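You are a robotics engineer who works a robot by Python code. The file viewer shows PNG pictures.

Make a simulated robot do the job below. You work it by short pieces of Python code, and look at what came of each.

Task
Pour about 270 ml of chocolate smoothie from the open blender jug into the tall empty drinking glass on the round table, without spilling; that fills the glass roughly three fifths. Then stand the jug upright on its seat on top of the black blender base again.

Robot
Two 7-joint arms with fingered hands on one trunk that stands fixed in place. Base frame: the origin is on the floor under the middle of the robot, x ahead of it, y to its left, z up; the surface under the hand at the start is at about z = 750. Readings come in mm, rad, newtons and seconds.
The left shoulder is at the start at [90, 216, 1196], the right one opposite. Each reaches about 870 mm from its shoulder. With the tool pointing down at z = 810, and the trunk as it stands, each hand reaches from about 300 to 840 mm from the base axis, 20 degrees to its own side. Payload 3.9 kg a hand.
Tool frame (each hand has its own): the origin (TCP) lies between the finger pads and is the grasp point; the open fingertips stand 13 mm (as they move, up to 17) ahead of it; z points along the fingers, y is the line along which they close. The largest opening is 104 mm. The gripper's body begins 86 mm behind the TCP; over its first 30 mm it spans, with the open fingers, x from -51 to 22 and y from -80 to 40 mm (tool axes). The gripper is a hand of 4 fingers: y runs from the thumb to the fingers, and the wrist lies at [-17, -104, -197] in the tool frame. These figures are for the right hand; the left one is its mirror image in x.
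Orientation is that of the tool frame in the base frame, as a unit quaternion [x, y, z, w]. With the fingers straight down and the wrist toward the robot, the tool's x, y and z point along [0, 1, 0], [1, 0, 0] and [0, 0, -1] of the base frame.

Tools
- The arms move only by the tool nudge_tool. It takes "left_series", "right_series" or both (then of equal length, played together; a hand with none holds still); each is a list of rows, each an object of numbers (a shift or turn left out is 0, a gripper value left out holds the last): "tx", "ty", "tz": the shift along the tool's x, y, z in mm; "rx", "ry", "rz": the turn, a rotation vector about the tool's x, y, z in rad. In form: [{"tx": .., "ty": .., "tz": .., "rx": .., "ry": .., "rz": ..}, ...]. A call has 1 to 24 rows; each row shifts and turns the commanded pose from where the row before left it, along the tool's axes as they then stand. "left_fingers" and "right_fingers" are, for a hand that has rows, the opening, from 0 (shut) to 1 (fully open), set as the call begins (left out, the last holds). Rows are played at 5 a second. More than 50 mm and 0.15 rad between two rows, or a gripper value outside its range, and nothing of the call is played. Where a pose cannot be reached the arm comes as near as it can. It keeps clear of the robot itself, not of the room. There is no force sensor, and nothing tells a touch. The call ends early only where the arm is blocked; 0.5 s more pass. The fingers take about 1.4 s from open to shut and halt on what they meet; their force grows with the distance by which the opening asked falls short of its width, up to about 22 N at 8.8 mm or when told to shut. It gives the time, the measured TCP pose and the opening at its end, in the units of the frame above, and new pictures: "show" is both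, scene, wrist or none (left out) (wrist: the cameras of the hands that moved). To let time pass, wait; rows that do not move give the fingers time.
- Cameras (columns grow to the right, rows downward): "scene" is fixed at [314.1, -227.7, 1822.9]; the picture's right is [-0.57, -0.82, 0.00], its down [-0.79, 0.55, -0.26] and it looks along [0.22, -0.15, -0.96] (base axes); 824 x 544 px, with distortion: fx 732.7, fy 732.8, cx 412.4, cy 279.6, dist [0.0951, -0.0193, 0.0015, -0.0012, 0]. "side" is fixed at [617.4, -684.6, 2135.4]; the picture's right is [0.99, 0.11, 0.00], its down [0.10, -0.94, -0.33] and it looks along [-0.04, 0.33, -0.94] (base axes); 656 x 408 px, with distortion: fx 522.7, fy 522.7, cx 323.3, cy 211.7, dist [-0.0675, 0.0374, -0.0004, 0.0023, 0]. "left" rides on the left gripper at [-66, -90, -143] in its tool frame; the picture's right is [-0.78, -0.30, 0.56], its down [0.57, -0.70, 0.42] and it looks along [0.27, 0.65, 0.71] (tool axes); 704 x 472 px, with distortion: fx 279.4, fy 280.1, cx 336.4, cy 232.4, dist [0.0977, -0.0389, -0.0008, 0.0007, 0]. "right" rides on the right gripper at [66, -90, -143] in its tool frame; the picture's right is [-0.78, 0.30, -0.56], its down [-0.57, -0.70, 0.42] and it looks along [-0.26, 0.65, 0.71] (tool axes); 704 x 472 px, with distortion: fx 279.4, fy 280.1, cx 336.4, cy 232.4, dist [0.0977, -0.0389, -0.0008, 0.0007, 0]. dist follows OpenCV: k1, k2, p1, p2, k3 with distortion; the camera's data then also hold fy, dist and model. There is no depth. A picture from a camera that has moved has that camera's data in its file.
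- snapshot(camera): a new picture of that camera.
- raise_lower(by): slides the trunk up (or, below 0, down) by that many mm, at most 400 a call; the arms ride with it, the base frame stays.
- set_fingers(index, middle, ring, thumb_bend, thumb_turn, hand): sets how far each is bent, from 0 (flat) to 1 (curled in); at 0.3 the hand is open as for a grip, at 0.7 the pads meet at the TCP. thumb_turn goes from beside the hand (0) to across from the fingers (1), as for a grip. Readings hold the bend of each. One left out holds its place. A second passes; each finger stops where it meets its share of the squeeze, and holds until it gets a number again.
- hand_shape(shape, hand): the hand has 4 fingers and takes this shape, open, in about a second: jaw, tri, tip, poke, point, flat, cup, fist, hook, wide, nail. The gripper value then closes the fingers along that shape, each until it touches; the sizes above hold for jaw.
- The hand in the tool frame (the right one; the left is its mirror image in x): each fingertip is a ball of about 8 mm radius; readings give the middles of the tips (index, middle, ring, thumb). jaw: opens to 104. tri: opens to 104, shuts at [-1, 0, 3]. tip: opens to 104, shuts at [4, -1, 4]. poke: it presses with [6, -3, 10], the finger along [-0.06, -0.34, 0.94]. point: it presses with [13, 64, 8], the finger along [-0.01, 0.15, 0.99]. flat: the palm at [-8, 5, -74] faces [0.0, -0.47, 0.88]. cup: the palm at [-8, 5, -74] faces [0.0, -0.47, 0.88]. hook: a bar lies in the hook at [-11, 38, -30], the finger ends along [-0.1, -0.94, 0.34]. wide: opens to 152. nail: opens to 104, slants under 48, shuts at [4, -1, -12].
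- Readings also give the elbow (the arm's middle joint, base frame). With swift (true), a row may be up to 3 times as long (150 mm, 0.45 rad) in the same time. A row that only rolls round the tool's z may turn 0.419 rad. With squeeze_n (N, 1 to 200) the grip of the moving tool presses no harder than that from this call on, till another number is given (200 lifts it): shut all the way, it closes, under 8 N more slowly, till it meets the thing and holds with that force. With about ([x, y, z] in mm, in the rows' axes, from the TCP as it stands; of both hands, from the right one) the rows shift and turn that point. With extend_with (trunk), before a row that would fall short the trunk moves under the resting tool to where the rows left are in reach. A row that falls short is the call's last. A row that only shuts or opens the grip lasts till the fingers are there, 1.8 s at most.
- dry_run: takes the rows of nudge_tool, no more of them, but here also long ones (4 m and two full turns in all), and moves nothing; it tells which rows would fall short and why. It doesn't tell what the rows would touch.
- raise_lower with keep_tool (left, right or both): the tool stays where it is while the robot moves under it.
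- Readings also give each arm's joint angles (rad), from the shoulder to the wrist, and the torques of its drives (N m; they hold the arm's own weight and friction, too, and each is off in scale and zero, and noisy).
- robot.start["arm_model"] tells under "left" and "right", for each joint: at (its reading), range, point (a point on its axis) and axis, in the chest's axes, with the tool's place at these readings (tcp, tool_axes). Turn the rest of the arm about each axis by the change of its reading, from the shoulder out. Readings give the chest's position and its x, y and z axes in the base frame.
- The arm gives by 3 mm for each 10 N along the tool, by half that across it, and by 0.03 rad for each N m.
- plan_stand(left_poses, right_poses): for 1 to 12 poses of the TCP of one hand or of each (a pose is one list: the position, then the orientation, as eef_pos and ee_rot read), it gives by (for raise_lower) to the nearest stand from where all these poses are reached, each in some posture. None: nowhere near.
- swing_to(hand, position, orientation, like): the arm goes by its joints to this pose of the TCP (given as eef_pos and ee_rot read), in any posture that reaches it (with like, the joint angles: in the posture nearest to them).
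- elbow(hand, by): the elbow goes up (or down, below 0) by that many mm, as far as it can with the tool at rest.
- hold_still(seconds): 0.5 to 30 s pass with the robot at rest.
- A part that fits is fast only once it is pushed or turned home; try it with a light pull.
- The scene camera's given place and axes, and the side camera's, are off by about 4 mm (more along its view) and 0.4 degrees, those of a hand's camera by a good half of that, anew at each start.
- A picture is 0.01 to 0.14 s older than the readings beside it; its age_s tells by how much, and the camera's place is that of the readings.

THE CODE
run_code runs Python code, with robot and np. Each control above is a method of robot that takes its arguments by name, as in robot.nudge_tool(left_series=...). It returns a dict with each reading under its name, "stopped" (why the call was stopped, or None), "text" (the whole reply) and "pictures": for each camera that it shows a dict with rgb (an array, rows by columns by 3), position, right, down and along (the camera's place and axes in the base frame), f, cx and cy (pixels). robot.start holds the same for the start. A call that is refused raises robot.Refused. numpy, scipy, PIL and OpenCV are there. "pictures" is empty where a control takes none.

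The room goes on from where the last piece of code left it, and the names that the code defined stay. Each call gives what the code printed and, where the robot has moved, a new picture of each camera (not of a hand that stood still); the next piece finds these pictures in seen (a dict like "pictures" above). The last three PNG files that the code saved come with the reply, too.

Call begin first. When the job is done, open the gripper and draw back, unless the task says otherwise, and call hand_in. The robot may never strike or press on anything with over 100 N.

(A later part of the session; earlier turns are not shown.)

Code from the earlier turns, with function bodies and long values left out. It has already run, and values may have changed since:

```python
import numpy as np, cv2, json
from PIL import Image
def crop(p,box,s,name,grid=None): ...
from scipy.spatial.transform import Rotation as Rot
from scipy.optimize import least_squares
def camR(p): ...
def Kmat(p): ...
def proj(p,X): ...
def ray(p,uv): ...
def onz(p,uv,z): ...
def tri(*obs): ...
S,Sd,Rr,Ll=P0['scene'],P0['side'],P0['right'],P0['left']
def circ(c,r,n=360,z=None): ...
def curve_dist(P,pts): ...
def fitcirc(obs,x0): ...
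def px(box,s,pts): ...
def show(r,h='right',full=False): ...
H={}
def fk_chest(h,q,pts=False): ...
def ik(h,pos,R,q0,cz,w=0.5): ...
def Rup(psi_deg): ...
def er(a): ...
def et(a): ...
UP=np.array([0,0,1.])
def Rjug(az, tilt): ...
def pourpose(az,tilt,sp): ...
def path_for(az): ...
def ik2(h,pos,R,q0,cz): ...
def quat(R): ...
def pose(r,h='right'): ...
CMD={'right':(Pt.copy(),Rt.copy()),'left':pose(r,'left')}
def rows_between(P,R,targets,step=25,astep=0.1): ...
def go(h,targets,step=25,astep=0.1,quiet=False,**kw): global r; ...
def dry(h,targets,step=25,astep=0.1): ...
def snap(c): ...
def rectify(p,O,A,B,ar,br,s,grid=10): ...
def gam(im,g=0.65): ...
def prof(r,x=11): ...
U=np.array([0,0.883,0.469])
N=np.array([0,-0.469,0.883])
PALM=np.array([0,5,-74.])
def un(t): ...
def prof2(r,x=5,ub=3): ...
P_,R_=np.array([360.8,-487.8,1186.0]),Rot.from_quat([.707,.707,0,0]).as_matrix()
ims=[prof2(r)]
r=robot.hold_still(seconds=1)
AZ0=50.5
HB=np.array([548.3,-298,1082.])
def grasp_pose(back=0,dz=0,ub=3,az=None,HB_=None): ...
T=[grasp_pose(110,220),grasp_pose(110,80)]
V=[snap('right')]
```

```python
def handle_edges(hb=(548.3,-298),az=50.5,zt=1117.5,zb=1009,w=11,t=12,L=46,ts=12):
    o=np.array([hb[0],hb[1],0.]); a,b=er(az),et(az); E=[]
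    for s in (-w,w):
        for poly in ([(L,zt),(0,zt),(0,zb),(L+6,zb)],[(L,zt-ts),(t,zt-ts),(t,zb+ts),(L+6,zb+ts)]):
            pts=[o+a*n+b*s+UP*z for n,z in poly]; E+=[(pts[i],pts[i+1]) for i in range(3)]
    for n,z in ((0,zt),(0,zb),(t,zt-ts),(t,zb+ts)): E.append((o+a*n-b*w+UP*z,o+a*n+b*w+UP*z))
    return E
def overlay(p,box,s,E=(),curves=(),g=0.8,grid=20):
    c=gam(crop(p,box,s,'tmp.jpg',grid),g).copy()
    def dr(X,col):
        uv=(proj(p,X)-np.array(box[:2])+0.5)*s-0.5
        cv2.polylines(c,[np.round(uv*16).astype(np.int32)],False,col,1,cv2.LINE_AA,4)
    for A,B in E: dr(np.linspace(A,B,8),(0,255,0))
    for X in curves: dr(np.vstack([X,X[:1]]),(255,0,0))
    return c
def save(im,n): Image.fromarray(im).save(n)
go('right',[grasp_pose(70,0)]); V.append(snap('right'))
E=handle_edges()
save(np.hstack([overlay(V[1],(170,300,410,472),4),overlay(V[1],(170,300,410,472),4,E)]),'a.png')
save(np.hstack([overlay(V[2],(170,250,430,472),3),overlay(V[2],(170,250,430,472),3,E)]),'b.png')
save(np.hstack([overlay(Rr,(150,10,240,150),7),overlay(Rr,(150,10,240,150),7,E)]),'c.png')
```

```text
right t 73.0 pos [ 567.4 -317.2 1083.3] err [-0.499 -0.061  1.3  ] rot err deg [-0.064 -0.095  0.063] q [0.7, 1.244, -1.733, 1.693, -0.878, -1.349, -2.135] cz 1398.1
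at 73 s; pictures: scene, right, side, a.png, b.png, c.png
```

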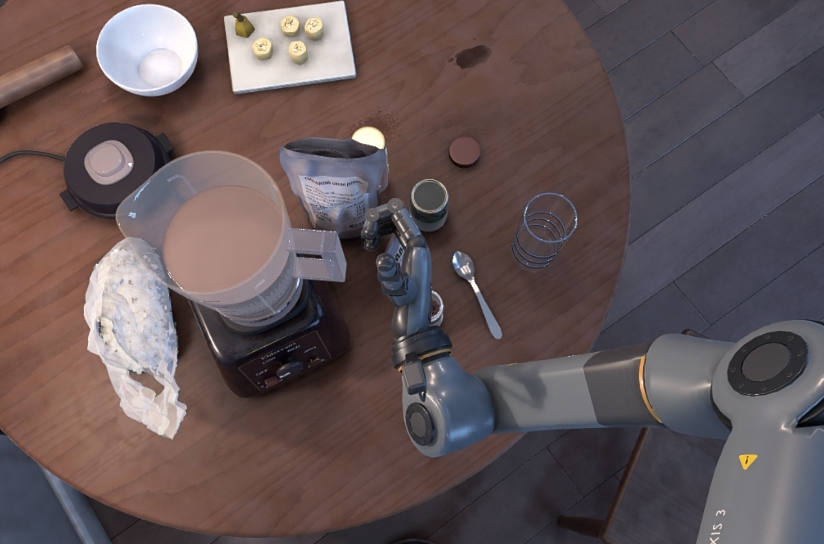

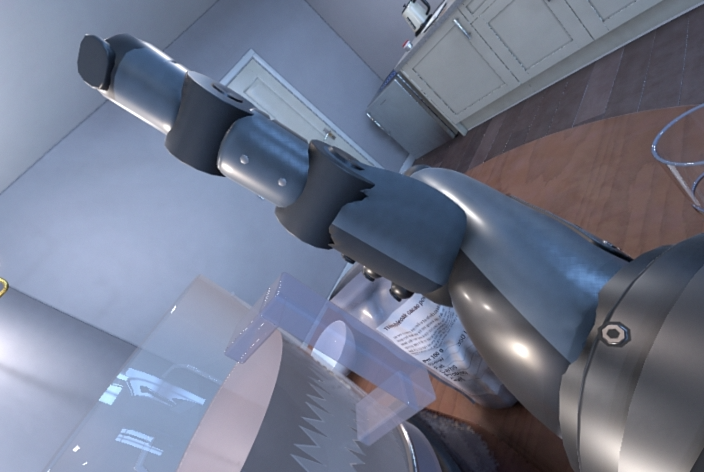

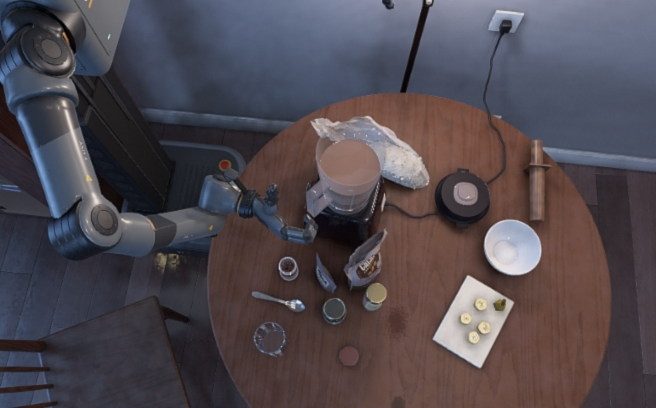

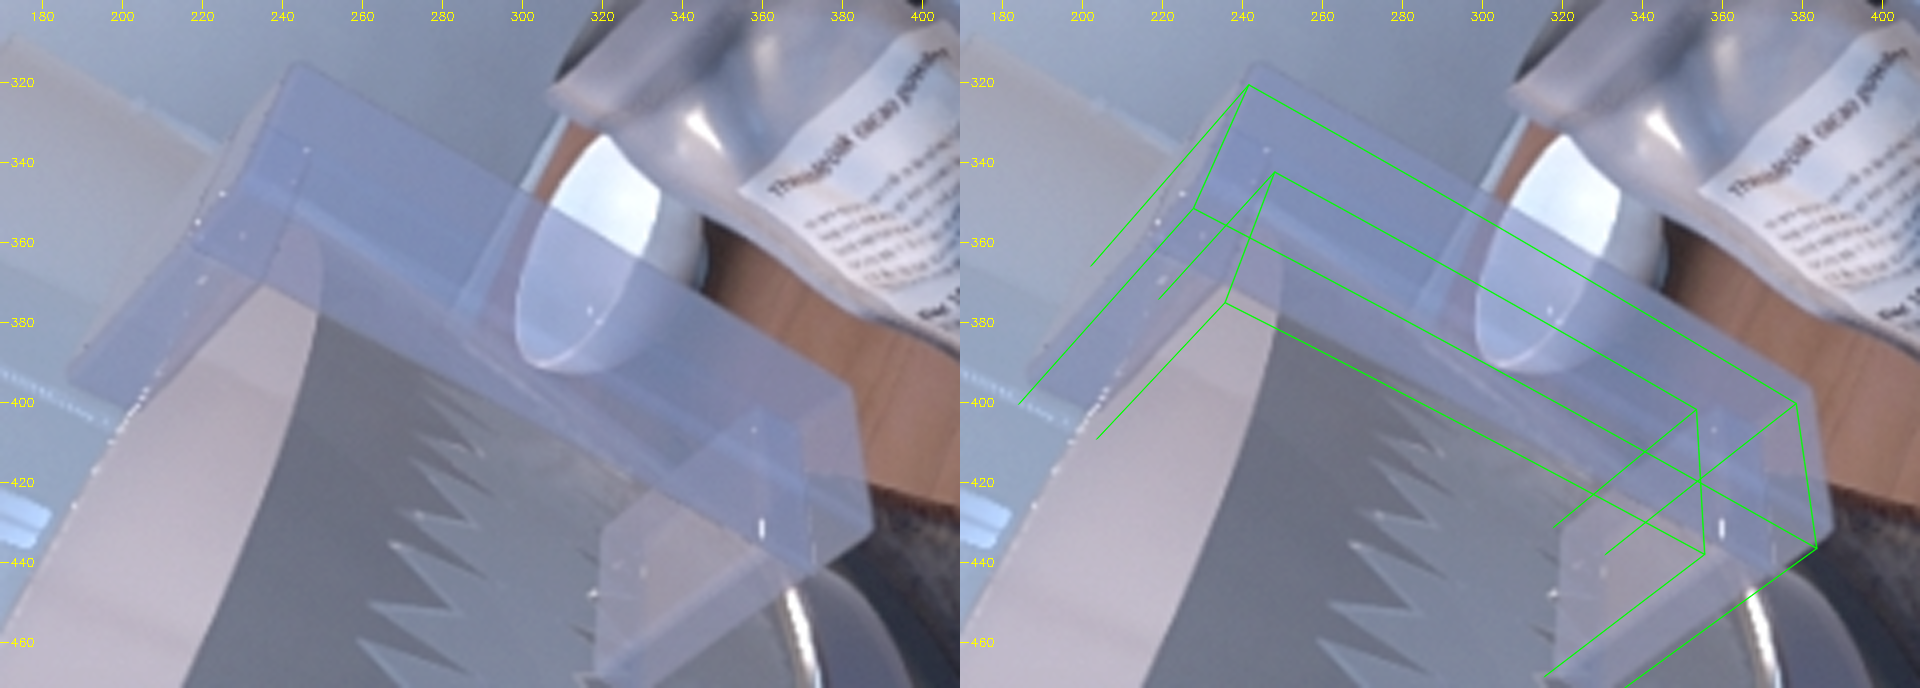

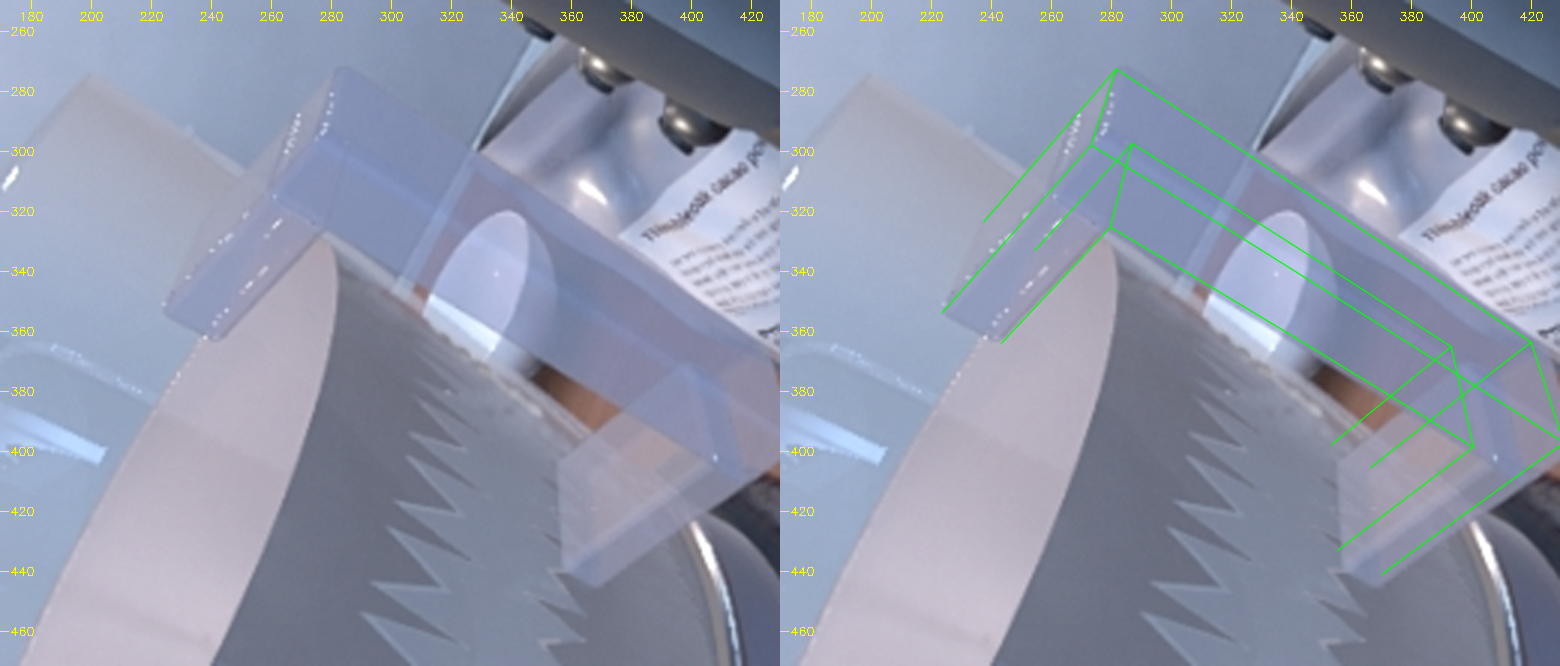

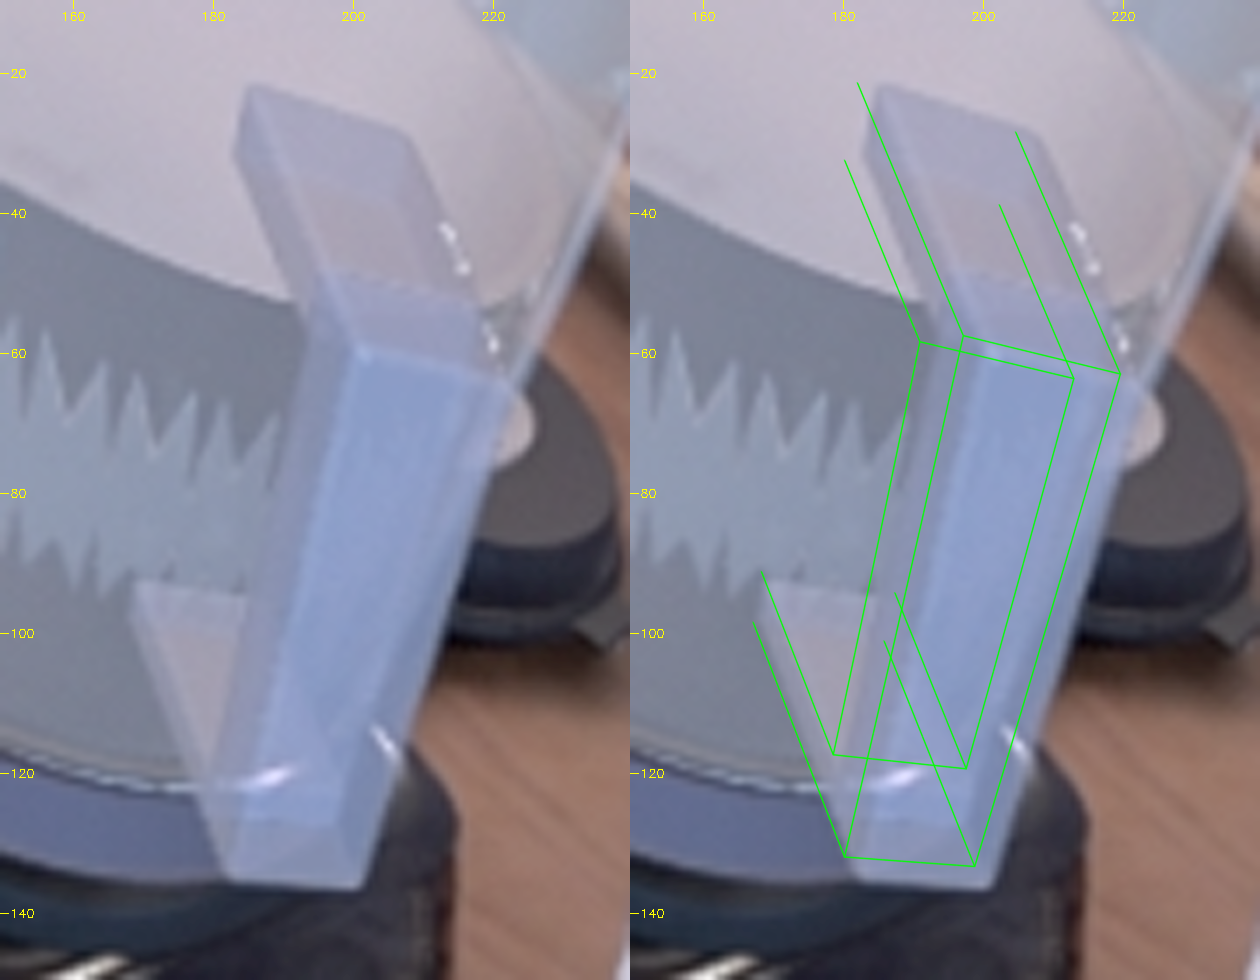

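```python
r=robot.hold_still(seconds=1.0); V.append(snap('right')); S1=snap('scene'); Sd1=snap('side'); show(r,full=True)
print(V[2]['position'],V[3]['position'])
def hp(x,key):
    hx,hy,az,zt,zb,w,t,L,L2,ts=x
    n,s,z=key
    n={'0':0,'t':t,'L':L,'L2':L2}[n]; z={'T':zt,'Ti':zt-ts,'B':zb,'Bi':zb+ts}[z]
    return np.array([hx,hy,0])+er(az)*n+et(az)*s*w+UP*z
obs=[]
for k,uv in [(('0',1,'T'),(358,350)),(('0',-1,'T'),(512,382)),(('0',1,'B'),(228,880)),(('0',-1,'B'),(360,888)),(('L',1,'T'),(248,85)),(('L',-1,'T'),(408,133)),(('L',1,'Ti'),(234,152)),(('t',1,'T'),(320,272)),(('L2',1,'Bi'),(135,580))]:
    obs.append((Rr,k,px((150,10),7,[uv])[0]))
for k,uv in [(('0',-1,'T'),(340,66)),(('0',1,'T'),(320,135)),(('t',1,'Ti'),(325,230)),(('t',1,'T'),(274,196)),(('L',1,'T'),(163,312)),(('L',1,'Ti'),(215,342)),(('L2',1,'Bi'),(562,568)),(('L2',1,'B'),(598,586)),(('L2',-1,'Bi'),(556,460))]:
    obs.append((V[3],k,px((170,250),3,[uv])[0]))
s=least_squares(lambda x:np.concatenate([proj(p,hp(x,k))[0]-uv for p,k,uv in obs]),[548,-298,50.5,1117,1009,11,12,46,52,12])
print(s.x,s.fun.round(1)); HX=s.x
E=handle_edges(HX[:2],HX[2],HX[3],HX[4],HX[5],HX[6],HX[7],HX[9])
save(np.hstack([overlay(V[3],(190,250,460,472),3),overlay(V[3],(190,250,460,472),3,E)]),'a.png')
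save(np.hstack([overlay(S1,(270,190,450,330),5,E)]),'b.png')
save(gam(crop(Rr,(80,60,230,170),8,'c.png',10),0.6),'c.png')
```

```text
t 74.0 stopped None right pos [567.7, -317.3, 1082.9] rot [0.694, 0.14, 0.693, -0.138] w 105.2
   bend [0.78, 0.76, 0.77, 0.35, 0.0] tips [[8.9, 14.0, -28.1], [-10.5, 17.1, -23.0], [-30.9, 11.7, -29.2], [107.1, -29.1, -79.8]]
   q [0.7, 1.244, -1.733, 1.693, -0.878, -1.349, -2.135] tau [11.55, 8.74, 5.49, 1.04, -0.48, -0.75, -0.12] elbow [205.4, -472.1, 1325.1] chest [0.9, 0.5, 1399.0]
[ 400.4 -287.3 1147.9] [ 400.7 -287.4 1147.7]
[ 552.503 -299.785   50.733 1115.467 1001.227   11.271   14.662   48.958   58.672   10.926] [-0.1 -0.3  0.3  0.5  0.3  0.1 -0.1  0.2 -0.5 -0.4 -0.7 -0.2 -0.2 -0.   0.4 -0.7  0.  -0.4  1.1 -0.3 -0.   1.5 -0.3 -1.3 -1.1 -0.4  0.6  0.6  0.7 -0.4 -0.1
 -0.6  0.6  0.3 -0.4  0.2]
at 74 s; pictures: scene, side, a.png, b.png, c.png
```

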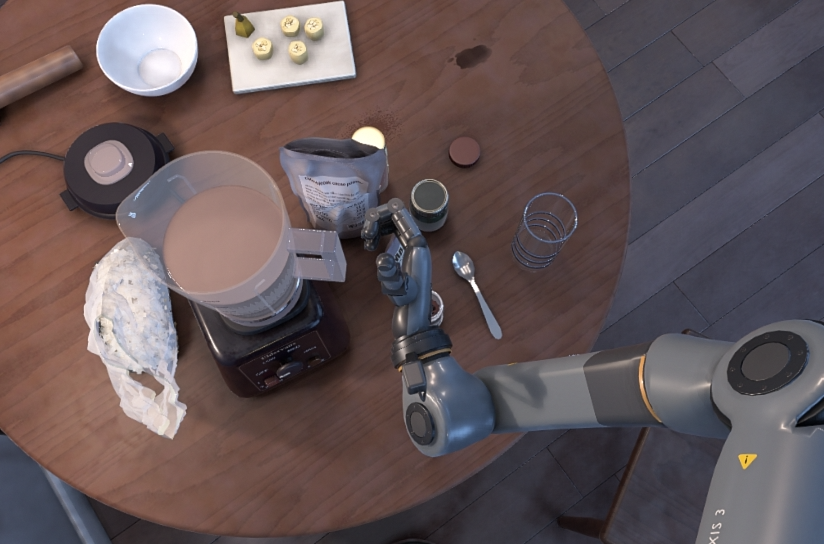

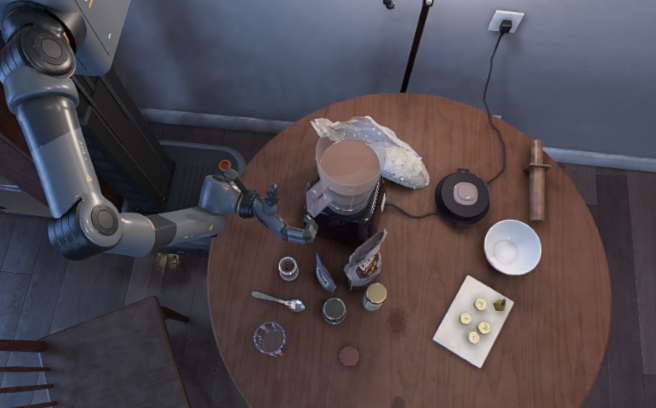

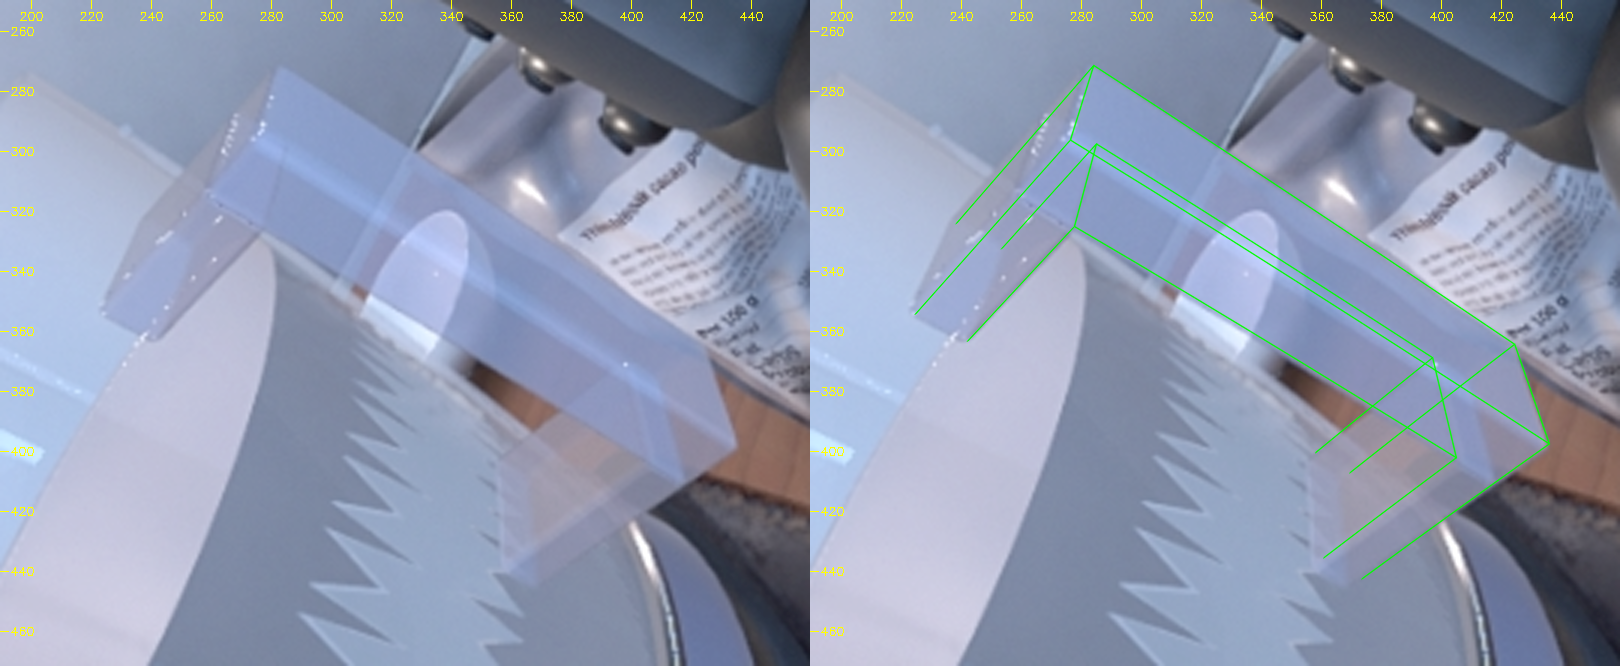

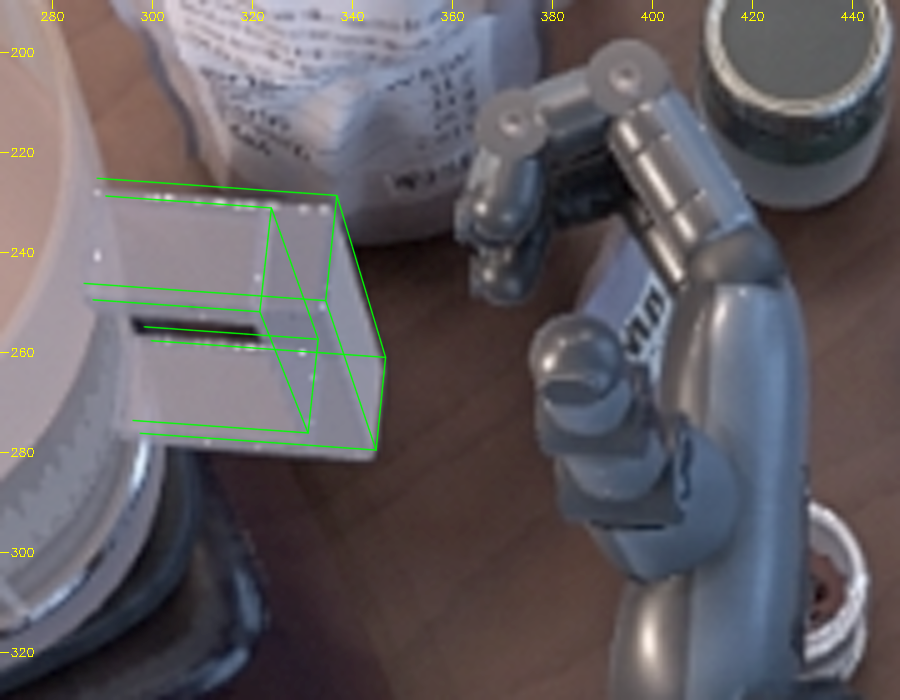

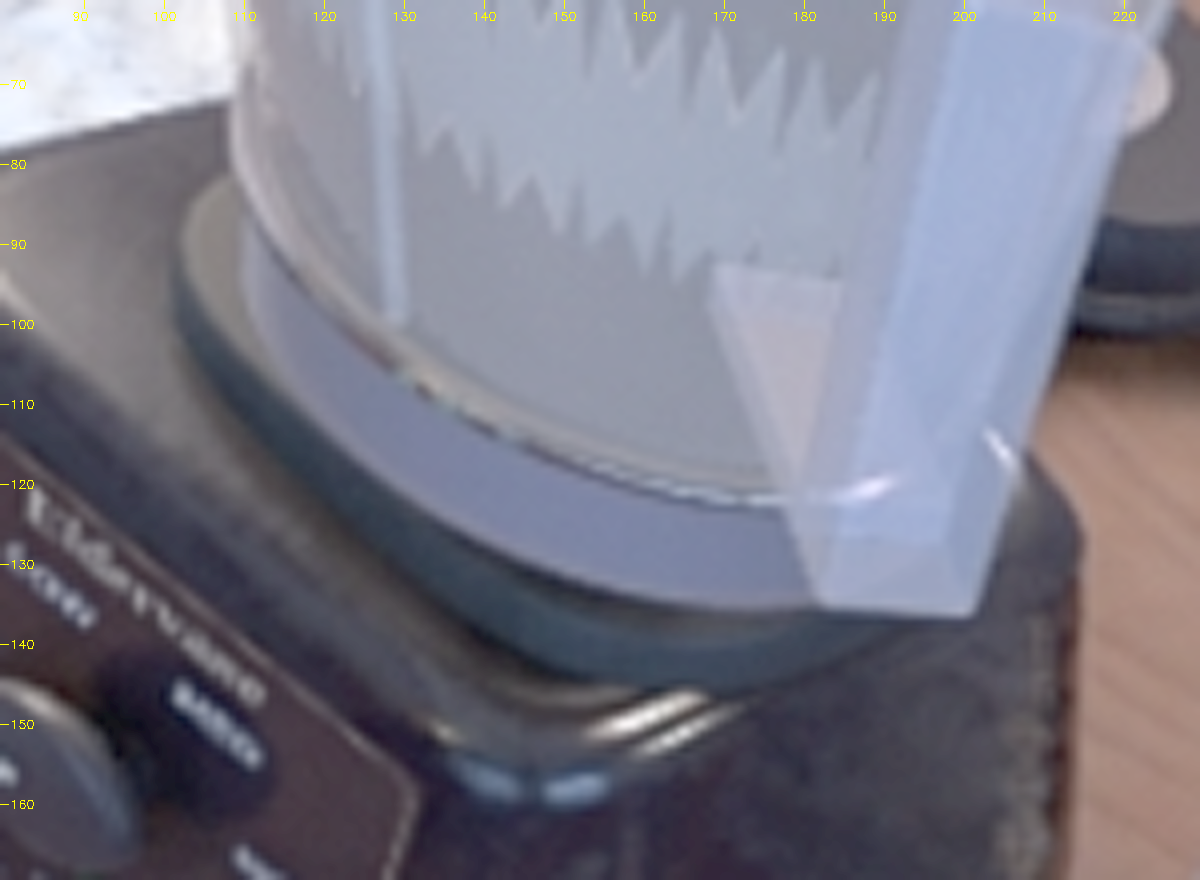

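```python
HB=np.array([551.2,-298.8,1081.]); AZ0=50.6
go('right',[grasp_pose(45,0,ub=1),grasp_pose(20,0,ub=1)],step=10)
r=robot.hold_still(seconds=0.6); show(r)
s_=snap('scene'); v_=snap('right')
save(gam(crop(s_,(270,180,420,330),6,'a.png',10),0.8),'a.png')
save(gam(crop(v_,(200,160,520,440),3,'b.png',20),0.8),'b.png')
P,R=pose(r)
save(gam(rectify(s_,P+R@(PALM+[20,0,0]),R@U,R@N,(-60,80),(-30,90),6)),'c.png')
```

```text
right t 75.6 pos [ 605.4 -279.8 1080.9] err [ 1.286  0.737 -0.1  ] rot err deg [-0.175  0.048  0.042] q [0.738, 1.121, -1.695, 1.613, -0.815, -1.328, -2.21] cz 1399.0
t 76.2 stopped None right pos [605.2, -280.0, 1081.0] rot [0.694, 0.14, 0.693, -0.138] w 105.2
   bend [0.78, 0.76, 0.77, 0.35, 0.0] tips [[8.9, 14.0, -28.1], [-10.5, 17.1, -23.0], [-30.9, 11.7, -29.2], [107.1, -29.1, -79.8]]
at 76 s; pictures: scene, right, side, a.png, b.png, c.png
```

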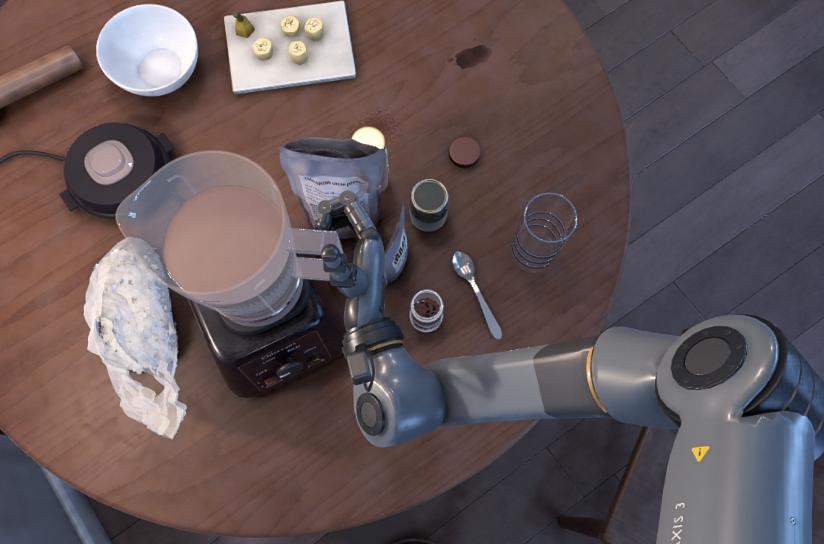

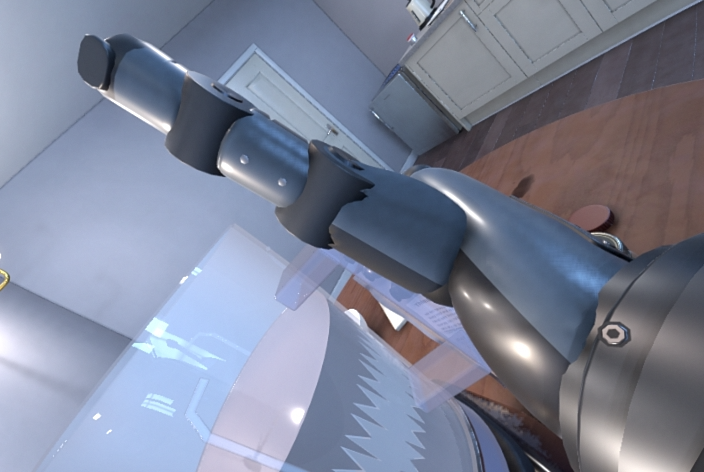

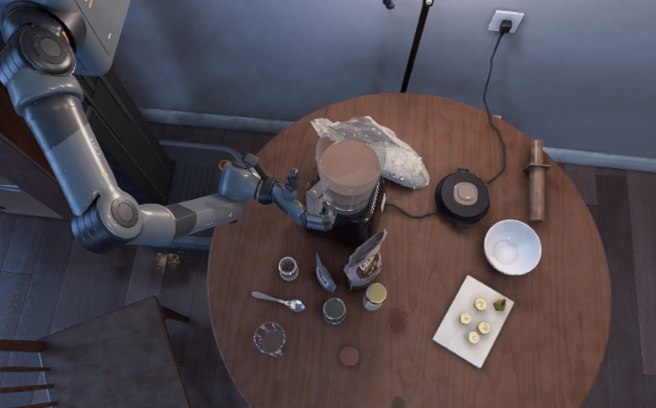

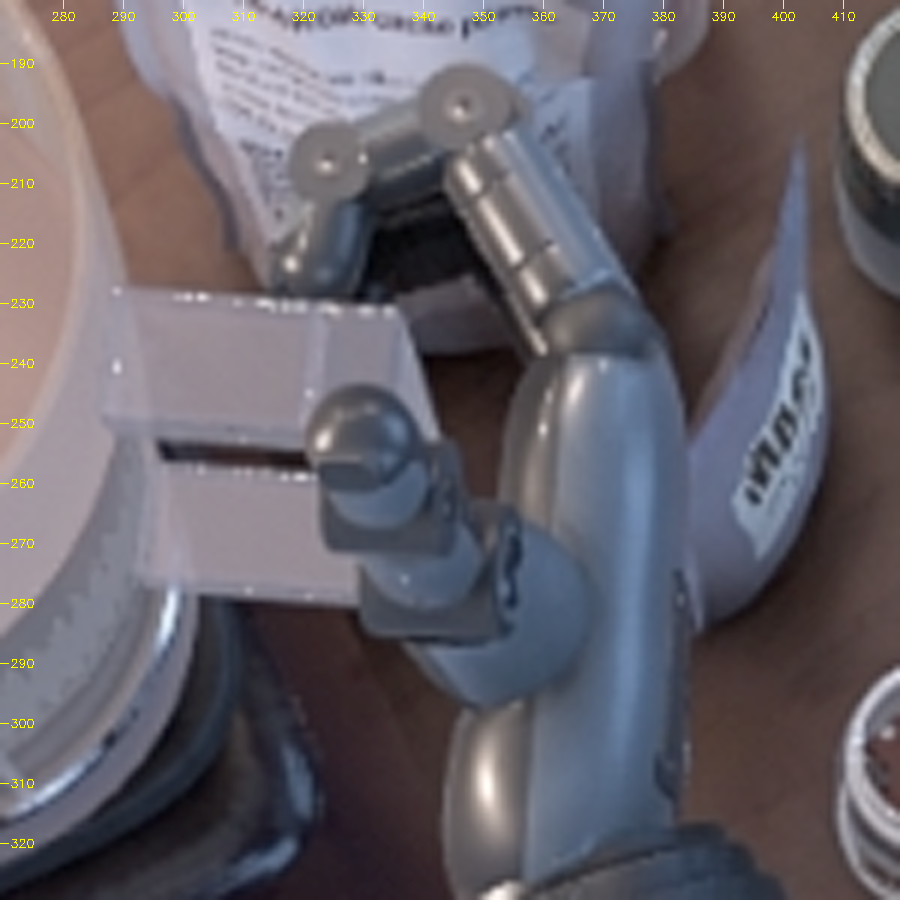

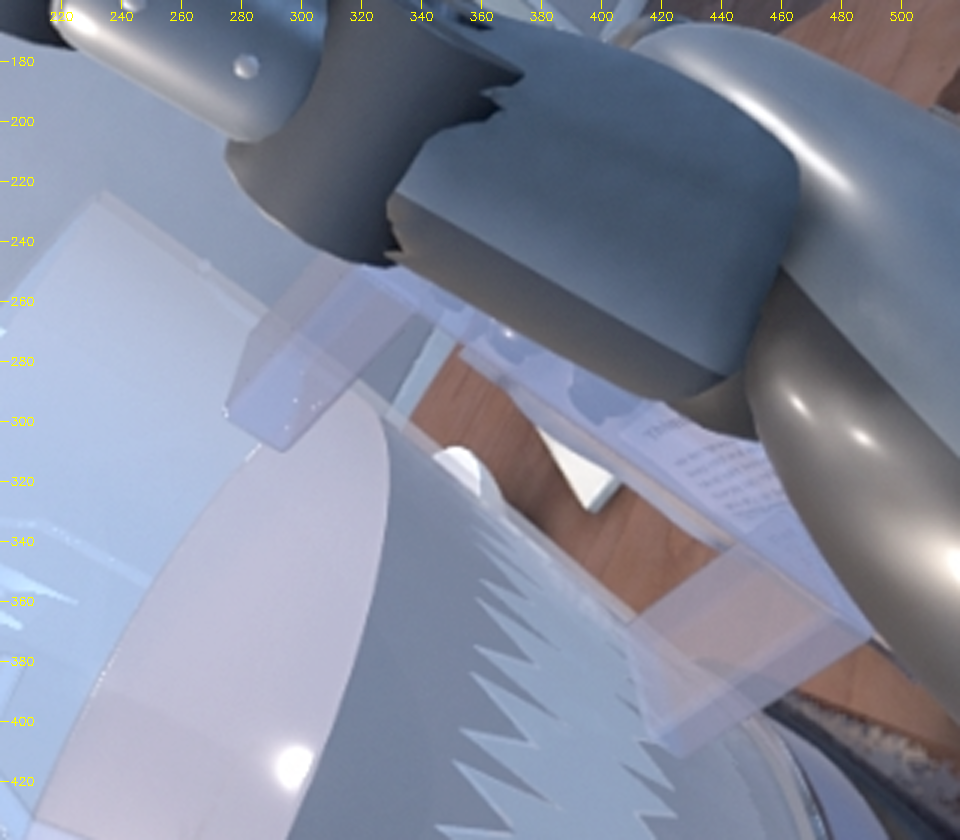

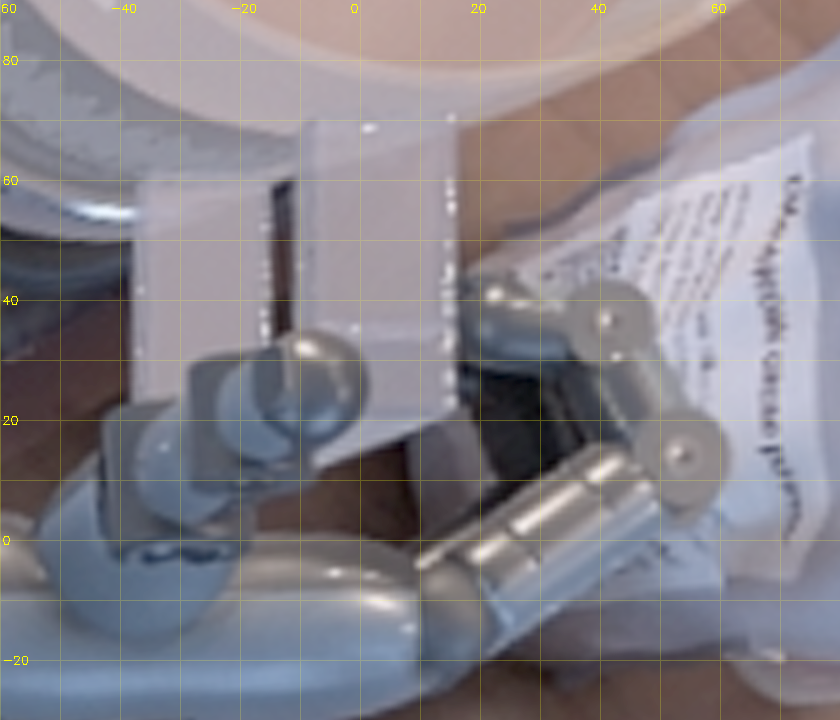

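```python
go('right',[grasp_pose(2.5,0,ub=1)],step=4)
r=robot.hold_still(seconds=0.6); show(r)
def rimdiff(a,b,box=(110,140,300,330)):
    x0,y0,x1,y1=box
    A=cv2.cvtColor(a['rgb'][y0:y1,x0:x1],cv2.COLOR_RGB2GRAY).astype(np.float32);B=cv2.cvtColor(b['rgb'][y0:y1,x0:x1],cv2.COLOR_RGB2GRAY).astype(np.float32)
    return np.clip(128+4*(B-A),0,255).astype(np.uint8)
d0=rimdiff(S1,snap('scene'))
r=robot.set_fingers(index=1,middle=1,ring=1,hand='right'); print(r['t'],r['right_bend'],un(r['right_fingertips']).round(1).tolist())
for i in range(4):
    r=robot.hold_still(seconds=0.6); print(r['t'],r['right_bend'],un(r['right_fingertips']).round(1).tolist())
show(r,full=True)
s_=snap('scene'); v_=snap('right')
save(cv2.resize(np.hstack([d0,rimdiff(S1,s_)]),None,fx=3,fy=3),'a.png')
save(gam(crop(v_,(200,160,520,440),3,'b.png',20),0.8),'b.png')
P,R=pose(r)
save(gam(rectify(s_,P+R@(PALM+[20,0,0]),R@U,R@N,(-60,80),(-30,90),6)),'c.png')
```

```text
right t 77.6 pos [ 615.4 -266.8 1081. ] err [0.178 0.214 0.   ] rot err deg [-0.175  0.048  0.042] q [0.75, 1.077, -1.684, 1.588, -0.794, -1.325, -2.236] cz 1399.0
t 78.2 stopped None right pos [615.3, -266.9, 1081.0] rot [0.694, 0.14, 0.693, -0.138] w 105.2
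   bend [0.78, 0.76, 0.77, 0.35, 0.0] tips [[8.9, 14.0, -28.1], [-10.5, 17.1, -23.0], [-30.9, 11.7, -29.2], [107.1, -29.1, -79.8]]
79.4 [0.91, 0.89, 0.89, 0.35, 0.0] [[8.5, 9.7, 28.5], [-11.4, 12.8, 31.9], [-30.0, 8.2, 27.4], [107.1, -32.8, 10.9]]
80.0 [0.98, 0.96, 0.96, 0.35, 0.0] [[8.7, 2.4, 21.8], [-10.7, 4.7, 25.3], [-29.2, -0.3, 22.1], [107.1, -32.8, 10.9]]
80.6 [1.0, 1.0, 1.0, 0.35, 0.0] [[8.0, -1.6, 20.0], [-10.5, -3.1, 21.3], [-30.0, -7.6, 18.9], [107.1, -32.8, 10.9]]
81.2 [1.0, 1.0, 1.0, 0.35, 0.0] [[8.5, -0.1, 20.8], [-10.5, -3.1, 21.3], [-30.3, -7.3, 17.9], [107.1, -32.8, 10.9]]
81.8 [1.0, 1.0, 1.0, 0.35, 0.0] [[8.6, -1.7, 20.6], [-10.5, -3.1, 21.3], [-30.3, -6.7, 19.2], [107.1, -32.8, 10.9]]
t 81.8 stopped None right pos [617.7, -266.3, 1081.0] rot [0.693, 0.138, 0.694, -0.139] w 90.8
   bend [1.0, 1.0, 1.0, 0.35, 0.0] tips [[8.6, -6.2, -56.6], [-10.5, -7.7, -56.6], [-30.3, -9.9, -60.2], [107.1, -29.1, -79.8]]
   q [0.75, 1.075, -1.682, 1.585, -0.792, -1.325, -2.232] tau [12.2, 7.85, 5.17, 0.96, -0.51, -0.66, -0.12] elbow [237.3, -445.2, 1294.7] chest [0.8, 0.8, 1397.7]
at 82 s; pictures: scene, right, side, a.png, b.png, c.png
```

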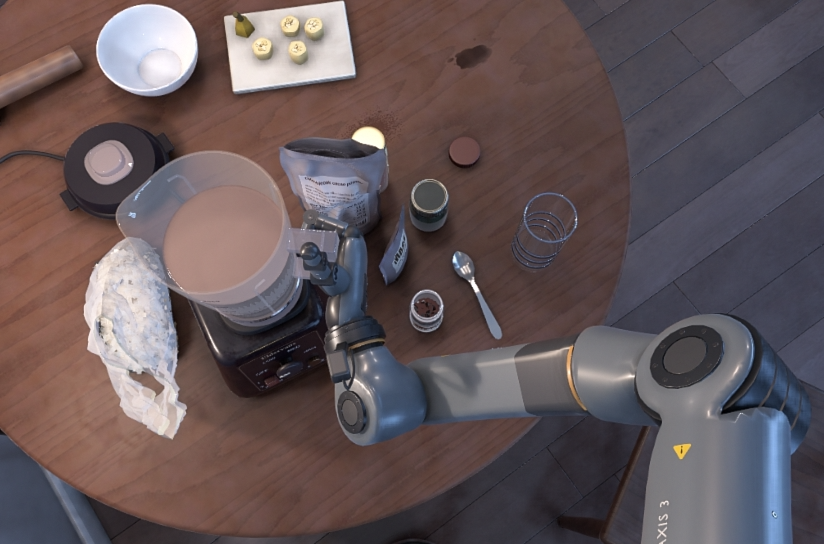

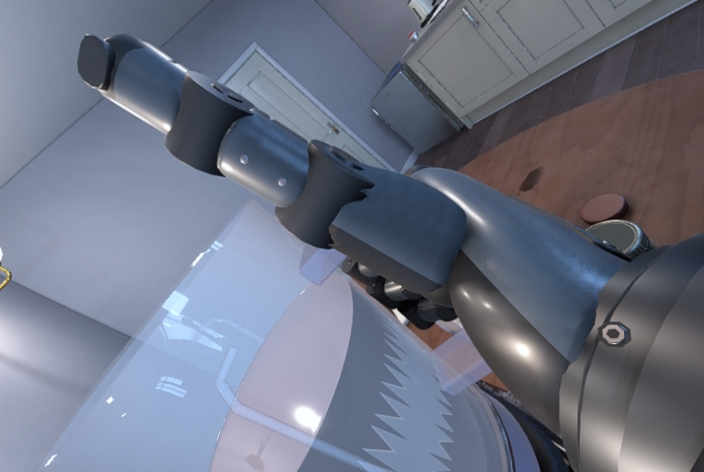

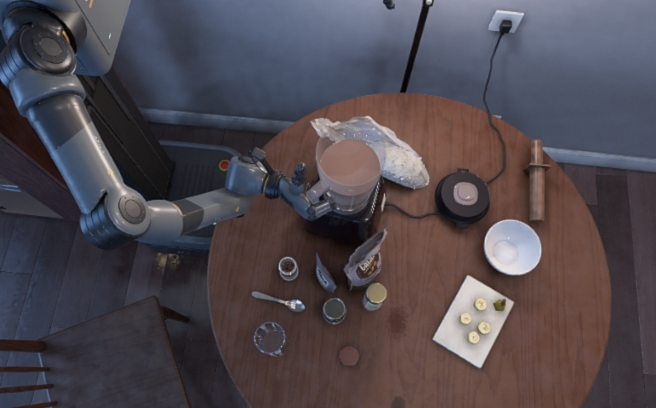

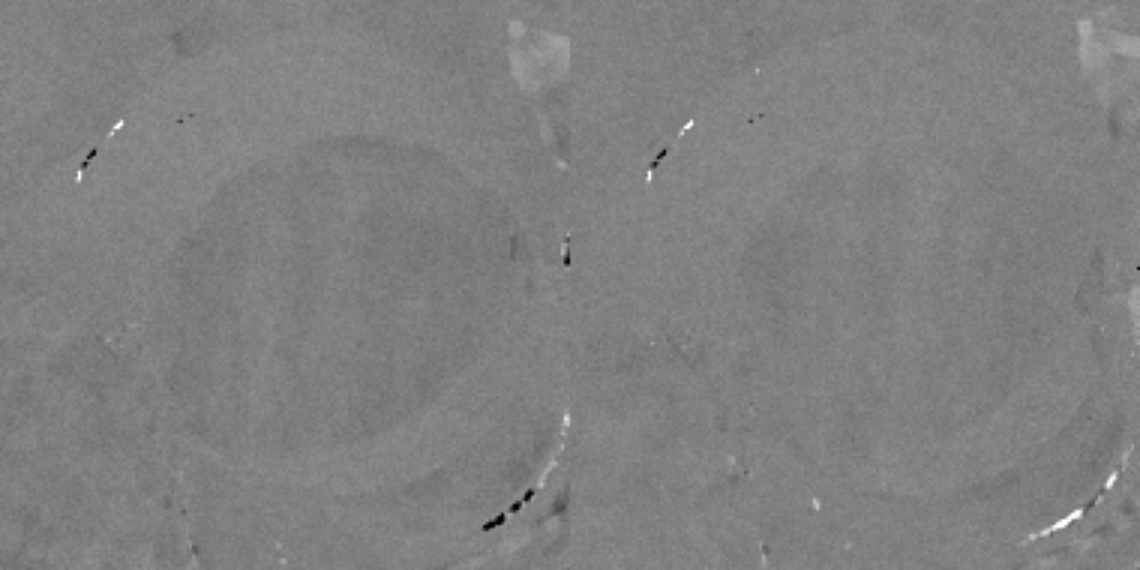

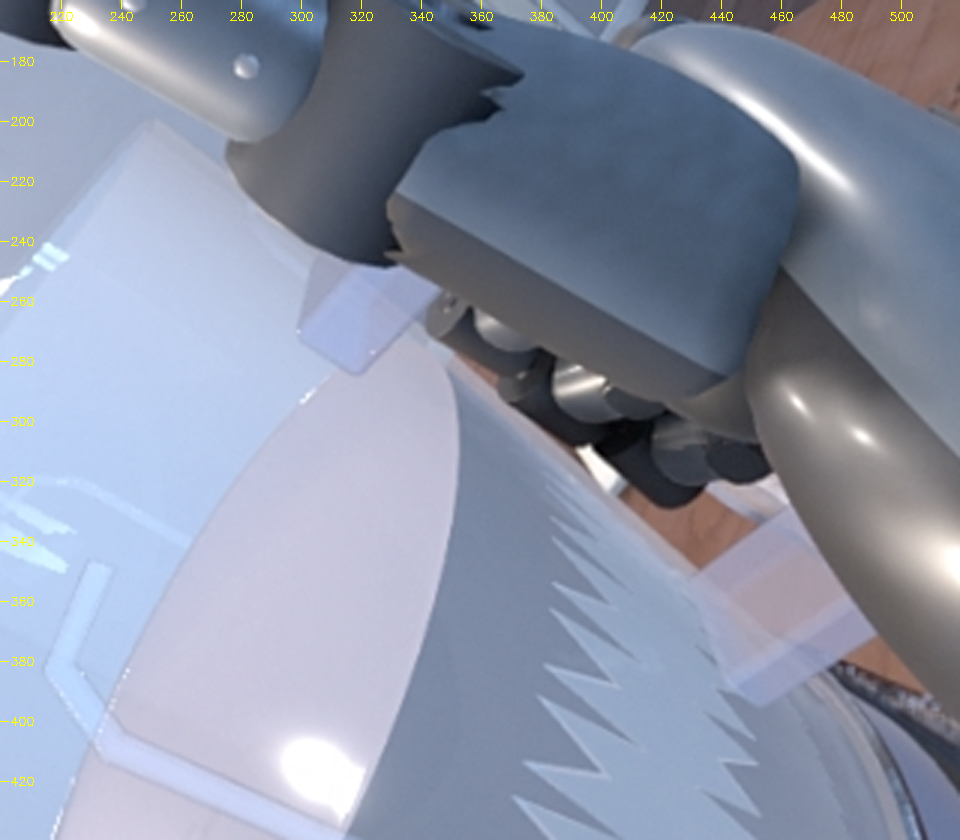

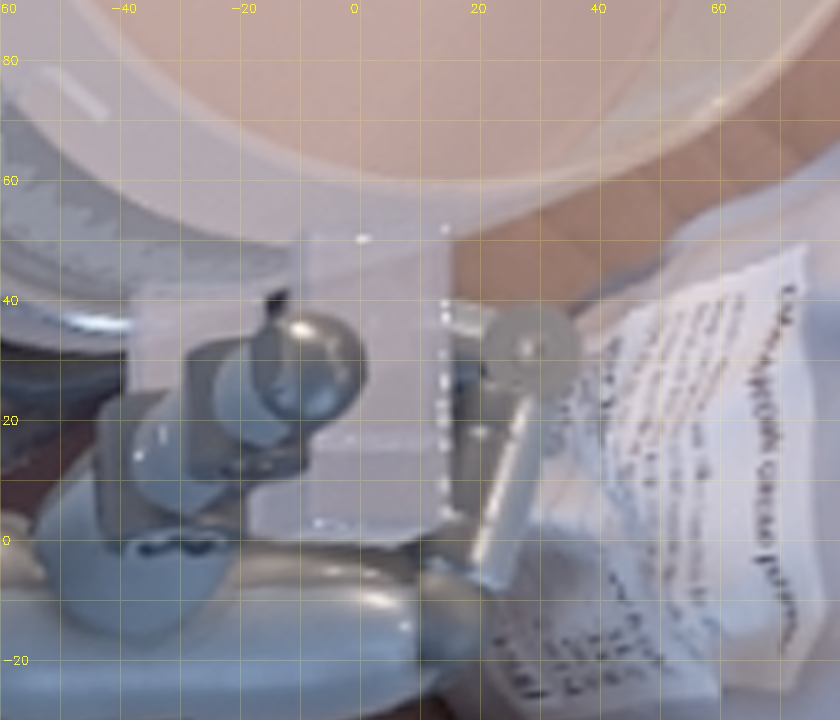

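```python
Vref=snap('right'); Sref=snap('scene'); Pg,Rg=pose(r); tau0=np.array(r['right_joint torques'])
def servo(h,Pt,Rt,n=1,gain=0.8,maxp=6,maxa=0.035,wait=0.5,quiet=False):
    global r
    for i in range(n):
        Pm,Rm=pose(r,h); dp=gain*(Pt-Pm); dw=gain*Rot.from_matrix(Rt@Rm.T).as_rotvec()
        dp*=min(1,maxp/(np.linalg.norm(dp)+1e-9)); dw*=min(1,maxa/(np.linalg.norm(dw)+1e-9))
        P,R=CMD[h]; go(h,[(P+dp,Rot.from_rotvec(dw).as_matrix()@R)],step=3,astep=0.015,quiet=True)
        if r['stopped']: break
    Pm,Rm=pose(r,h); P,R=CMD[h]
    if not quiet: print('t',r['t'],'pos-target',(Pm-Pt).round(1),'rot-target',np.degrees(Rot.from_matrix(Rm@Rt.T).as_rotvec()).round(2),'| cmd-meas',(P-Pm).round(1),np.degrees(Rot.from_matrix(R@Rm.T).as_rotvec()).round(2))
    return r
def status():
    print('    tau',(np.array(r['right_joint torques'])-tau0).round(2),'bend',r['right_bend'],un(r['right_fingertips'][:3]).round(1).tolist())
CMD['right']=(CMD['right'][0]+1.5*er(AZ0),CMD['right'][1]) if False else CMD['right']
for dz in (2,4,6,8):
    servo('right',Pg+dz*UP,Rg,n=2); status()
v_=snap('right')
save(np.hstack([gam(crop(Vref,(200,180,500,450),3,'b.png',20),0.8),gam(crop(v_,(200,180,500,450),3,'b.png',20),0.8)]),'b.png')
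save(cv2.resize(rimdiff(Sref,snap('scene'),(100,130,380,350)),None,fx=3,fy=3),'a.png')
```

```text
t 83.2 pos-target [ 0.2 -0.7 -0.3] rot-target [-0.03 -0.25 -0.41] | cmd-meas [-0.6 -0.3  0.5] [-0.22  0.42  0.45]
    tau [ 2.03 -0.12  1.44 -0.44 -0.11 -0.3  -0.03] bend [1.0, 1.0, 1.0, 0.35, 0.0] [[8.2, -1.3, 20.6], [-10.5, -3.1, 21.3], [-30.3, -8.3, 17.6]]
t 84.6 pos-target [-0.7 -1.  -0.6] rot-target [-0.11  0.14  0.08] | cmd-meas [ 0.1  0.9 -0.4] [-0.3   0.19  0.22]
    tau [ 1.14 -0.8   0.28  1.01 -0.11  0.11 -0.04] bend [1.0, 1.0, 1.0, 0.35, 0.0] [[8.2, -1.3, 20.6], [-10.5, -3.1, 21.3], [-30.3, -10.2, 18.5]]
t 86.0 pos-target [ 1.  -0.7  0. ] rot-target [-0.24 -0.05  0.08] | cmd-meas [-1.3  0.8  0.3] [-0.07  0.2   0.15]
    tau [ 2.29 -0.55  2.    0.44 -0.22 -0.26 -0.11] bend [1.0, 1.0, 1.0, 0.35, 0.0] [[8.2, -1.3, 20.6], [-10.5, -3.1, 21.3], [-29.8, -9.7, 18.6]]
t 87.4 pos-target [-0.8 -0.4 -0.3] rot-target [0.13 0.19 0.16] | cmd-meas [-0.5  0.9 -0.6] [-0.35  0.18 -0.07]
    tau [ 1.1  -0.67  1.31  0.58 -0.19 -0.04 -0.06] bend [1.0, 1.0, 0.99, 0.35, 0.0] [[8.2, -1.3, 20.6], [-10.5, -3.1, 21.3], [-30.1, -6.1, 19.7]]
at 87 s; pictures: scene, right, side, b.png, a.png
```

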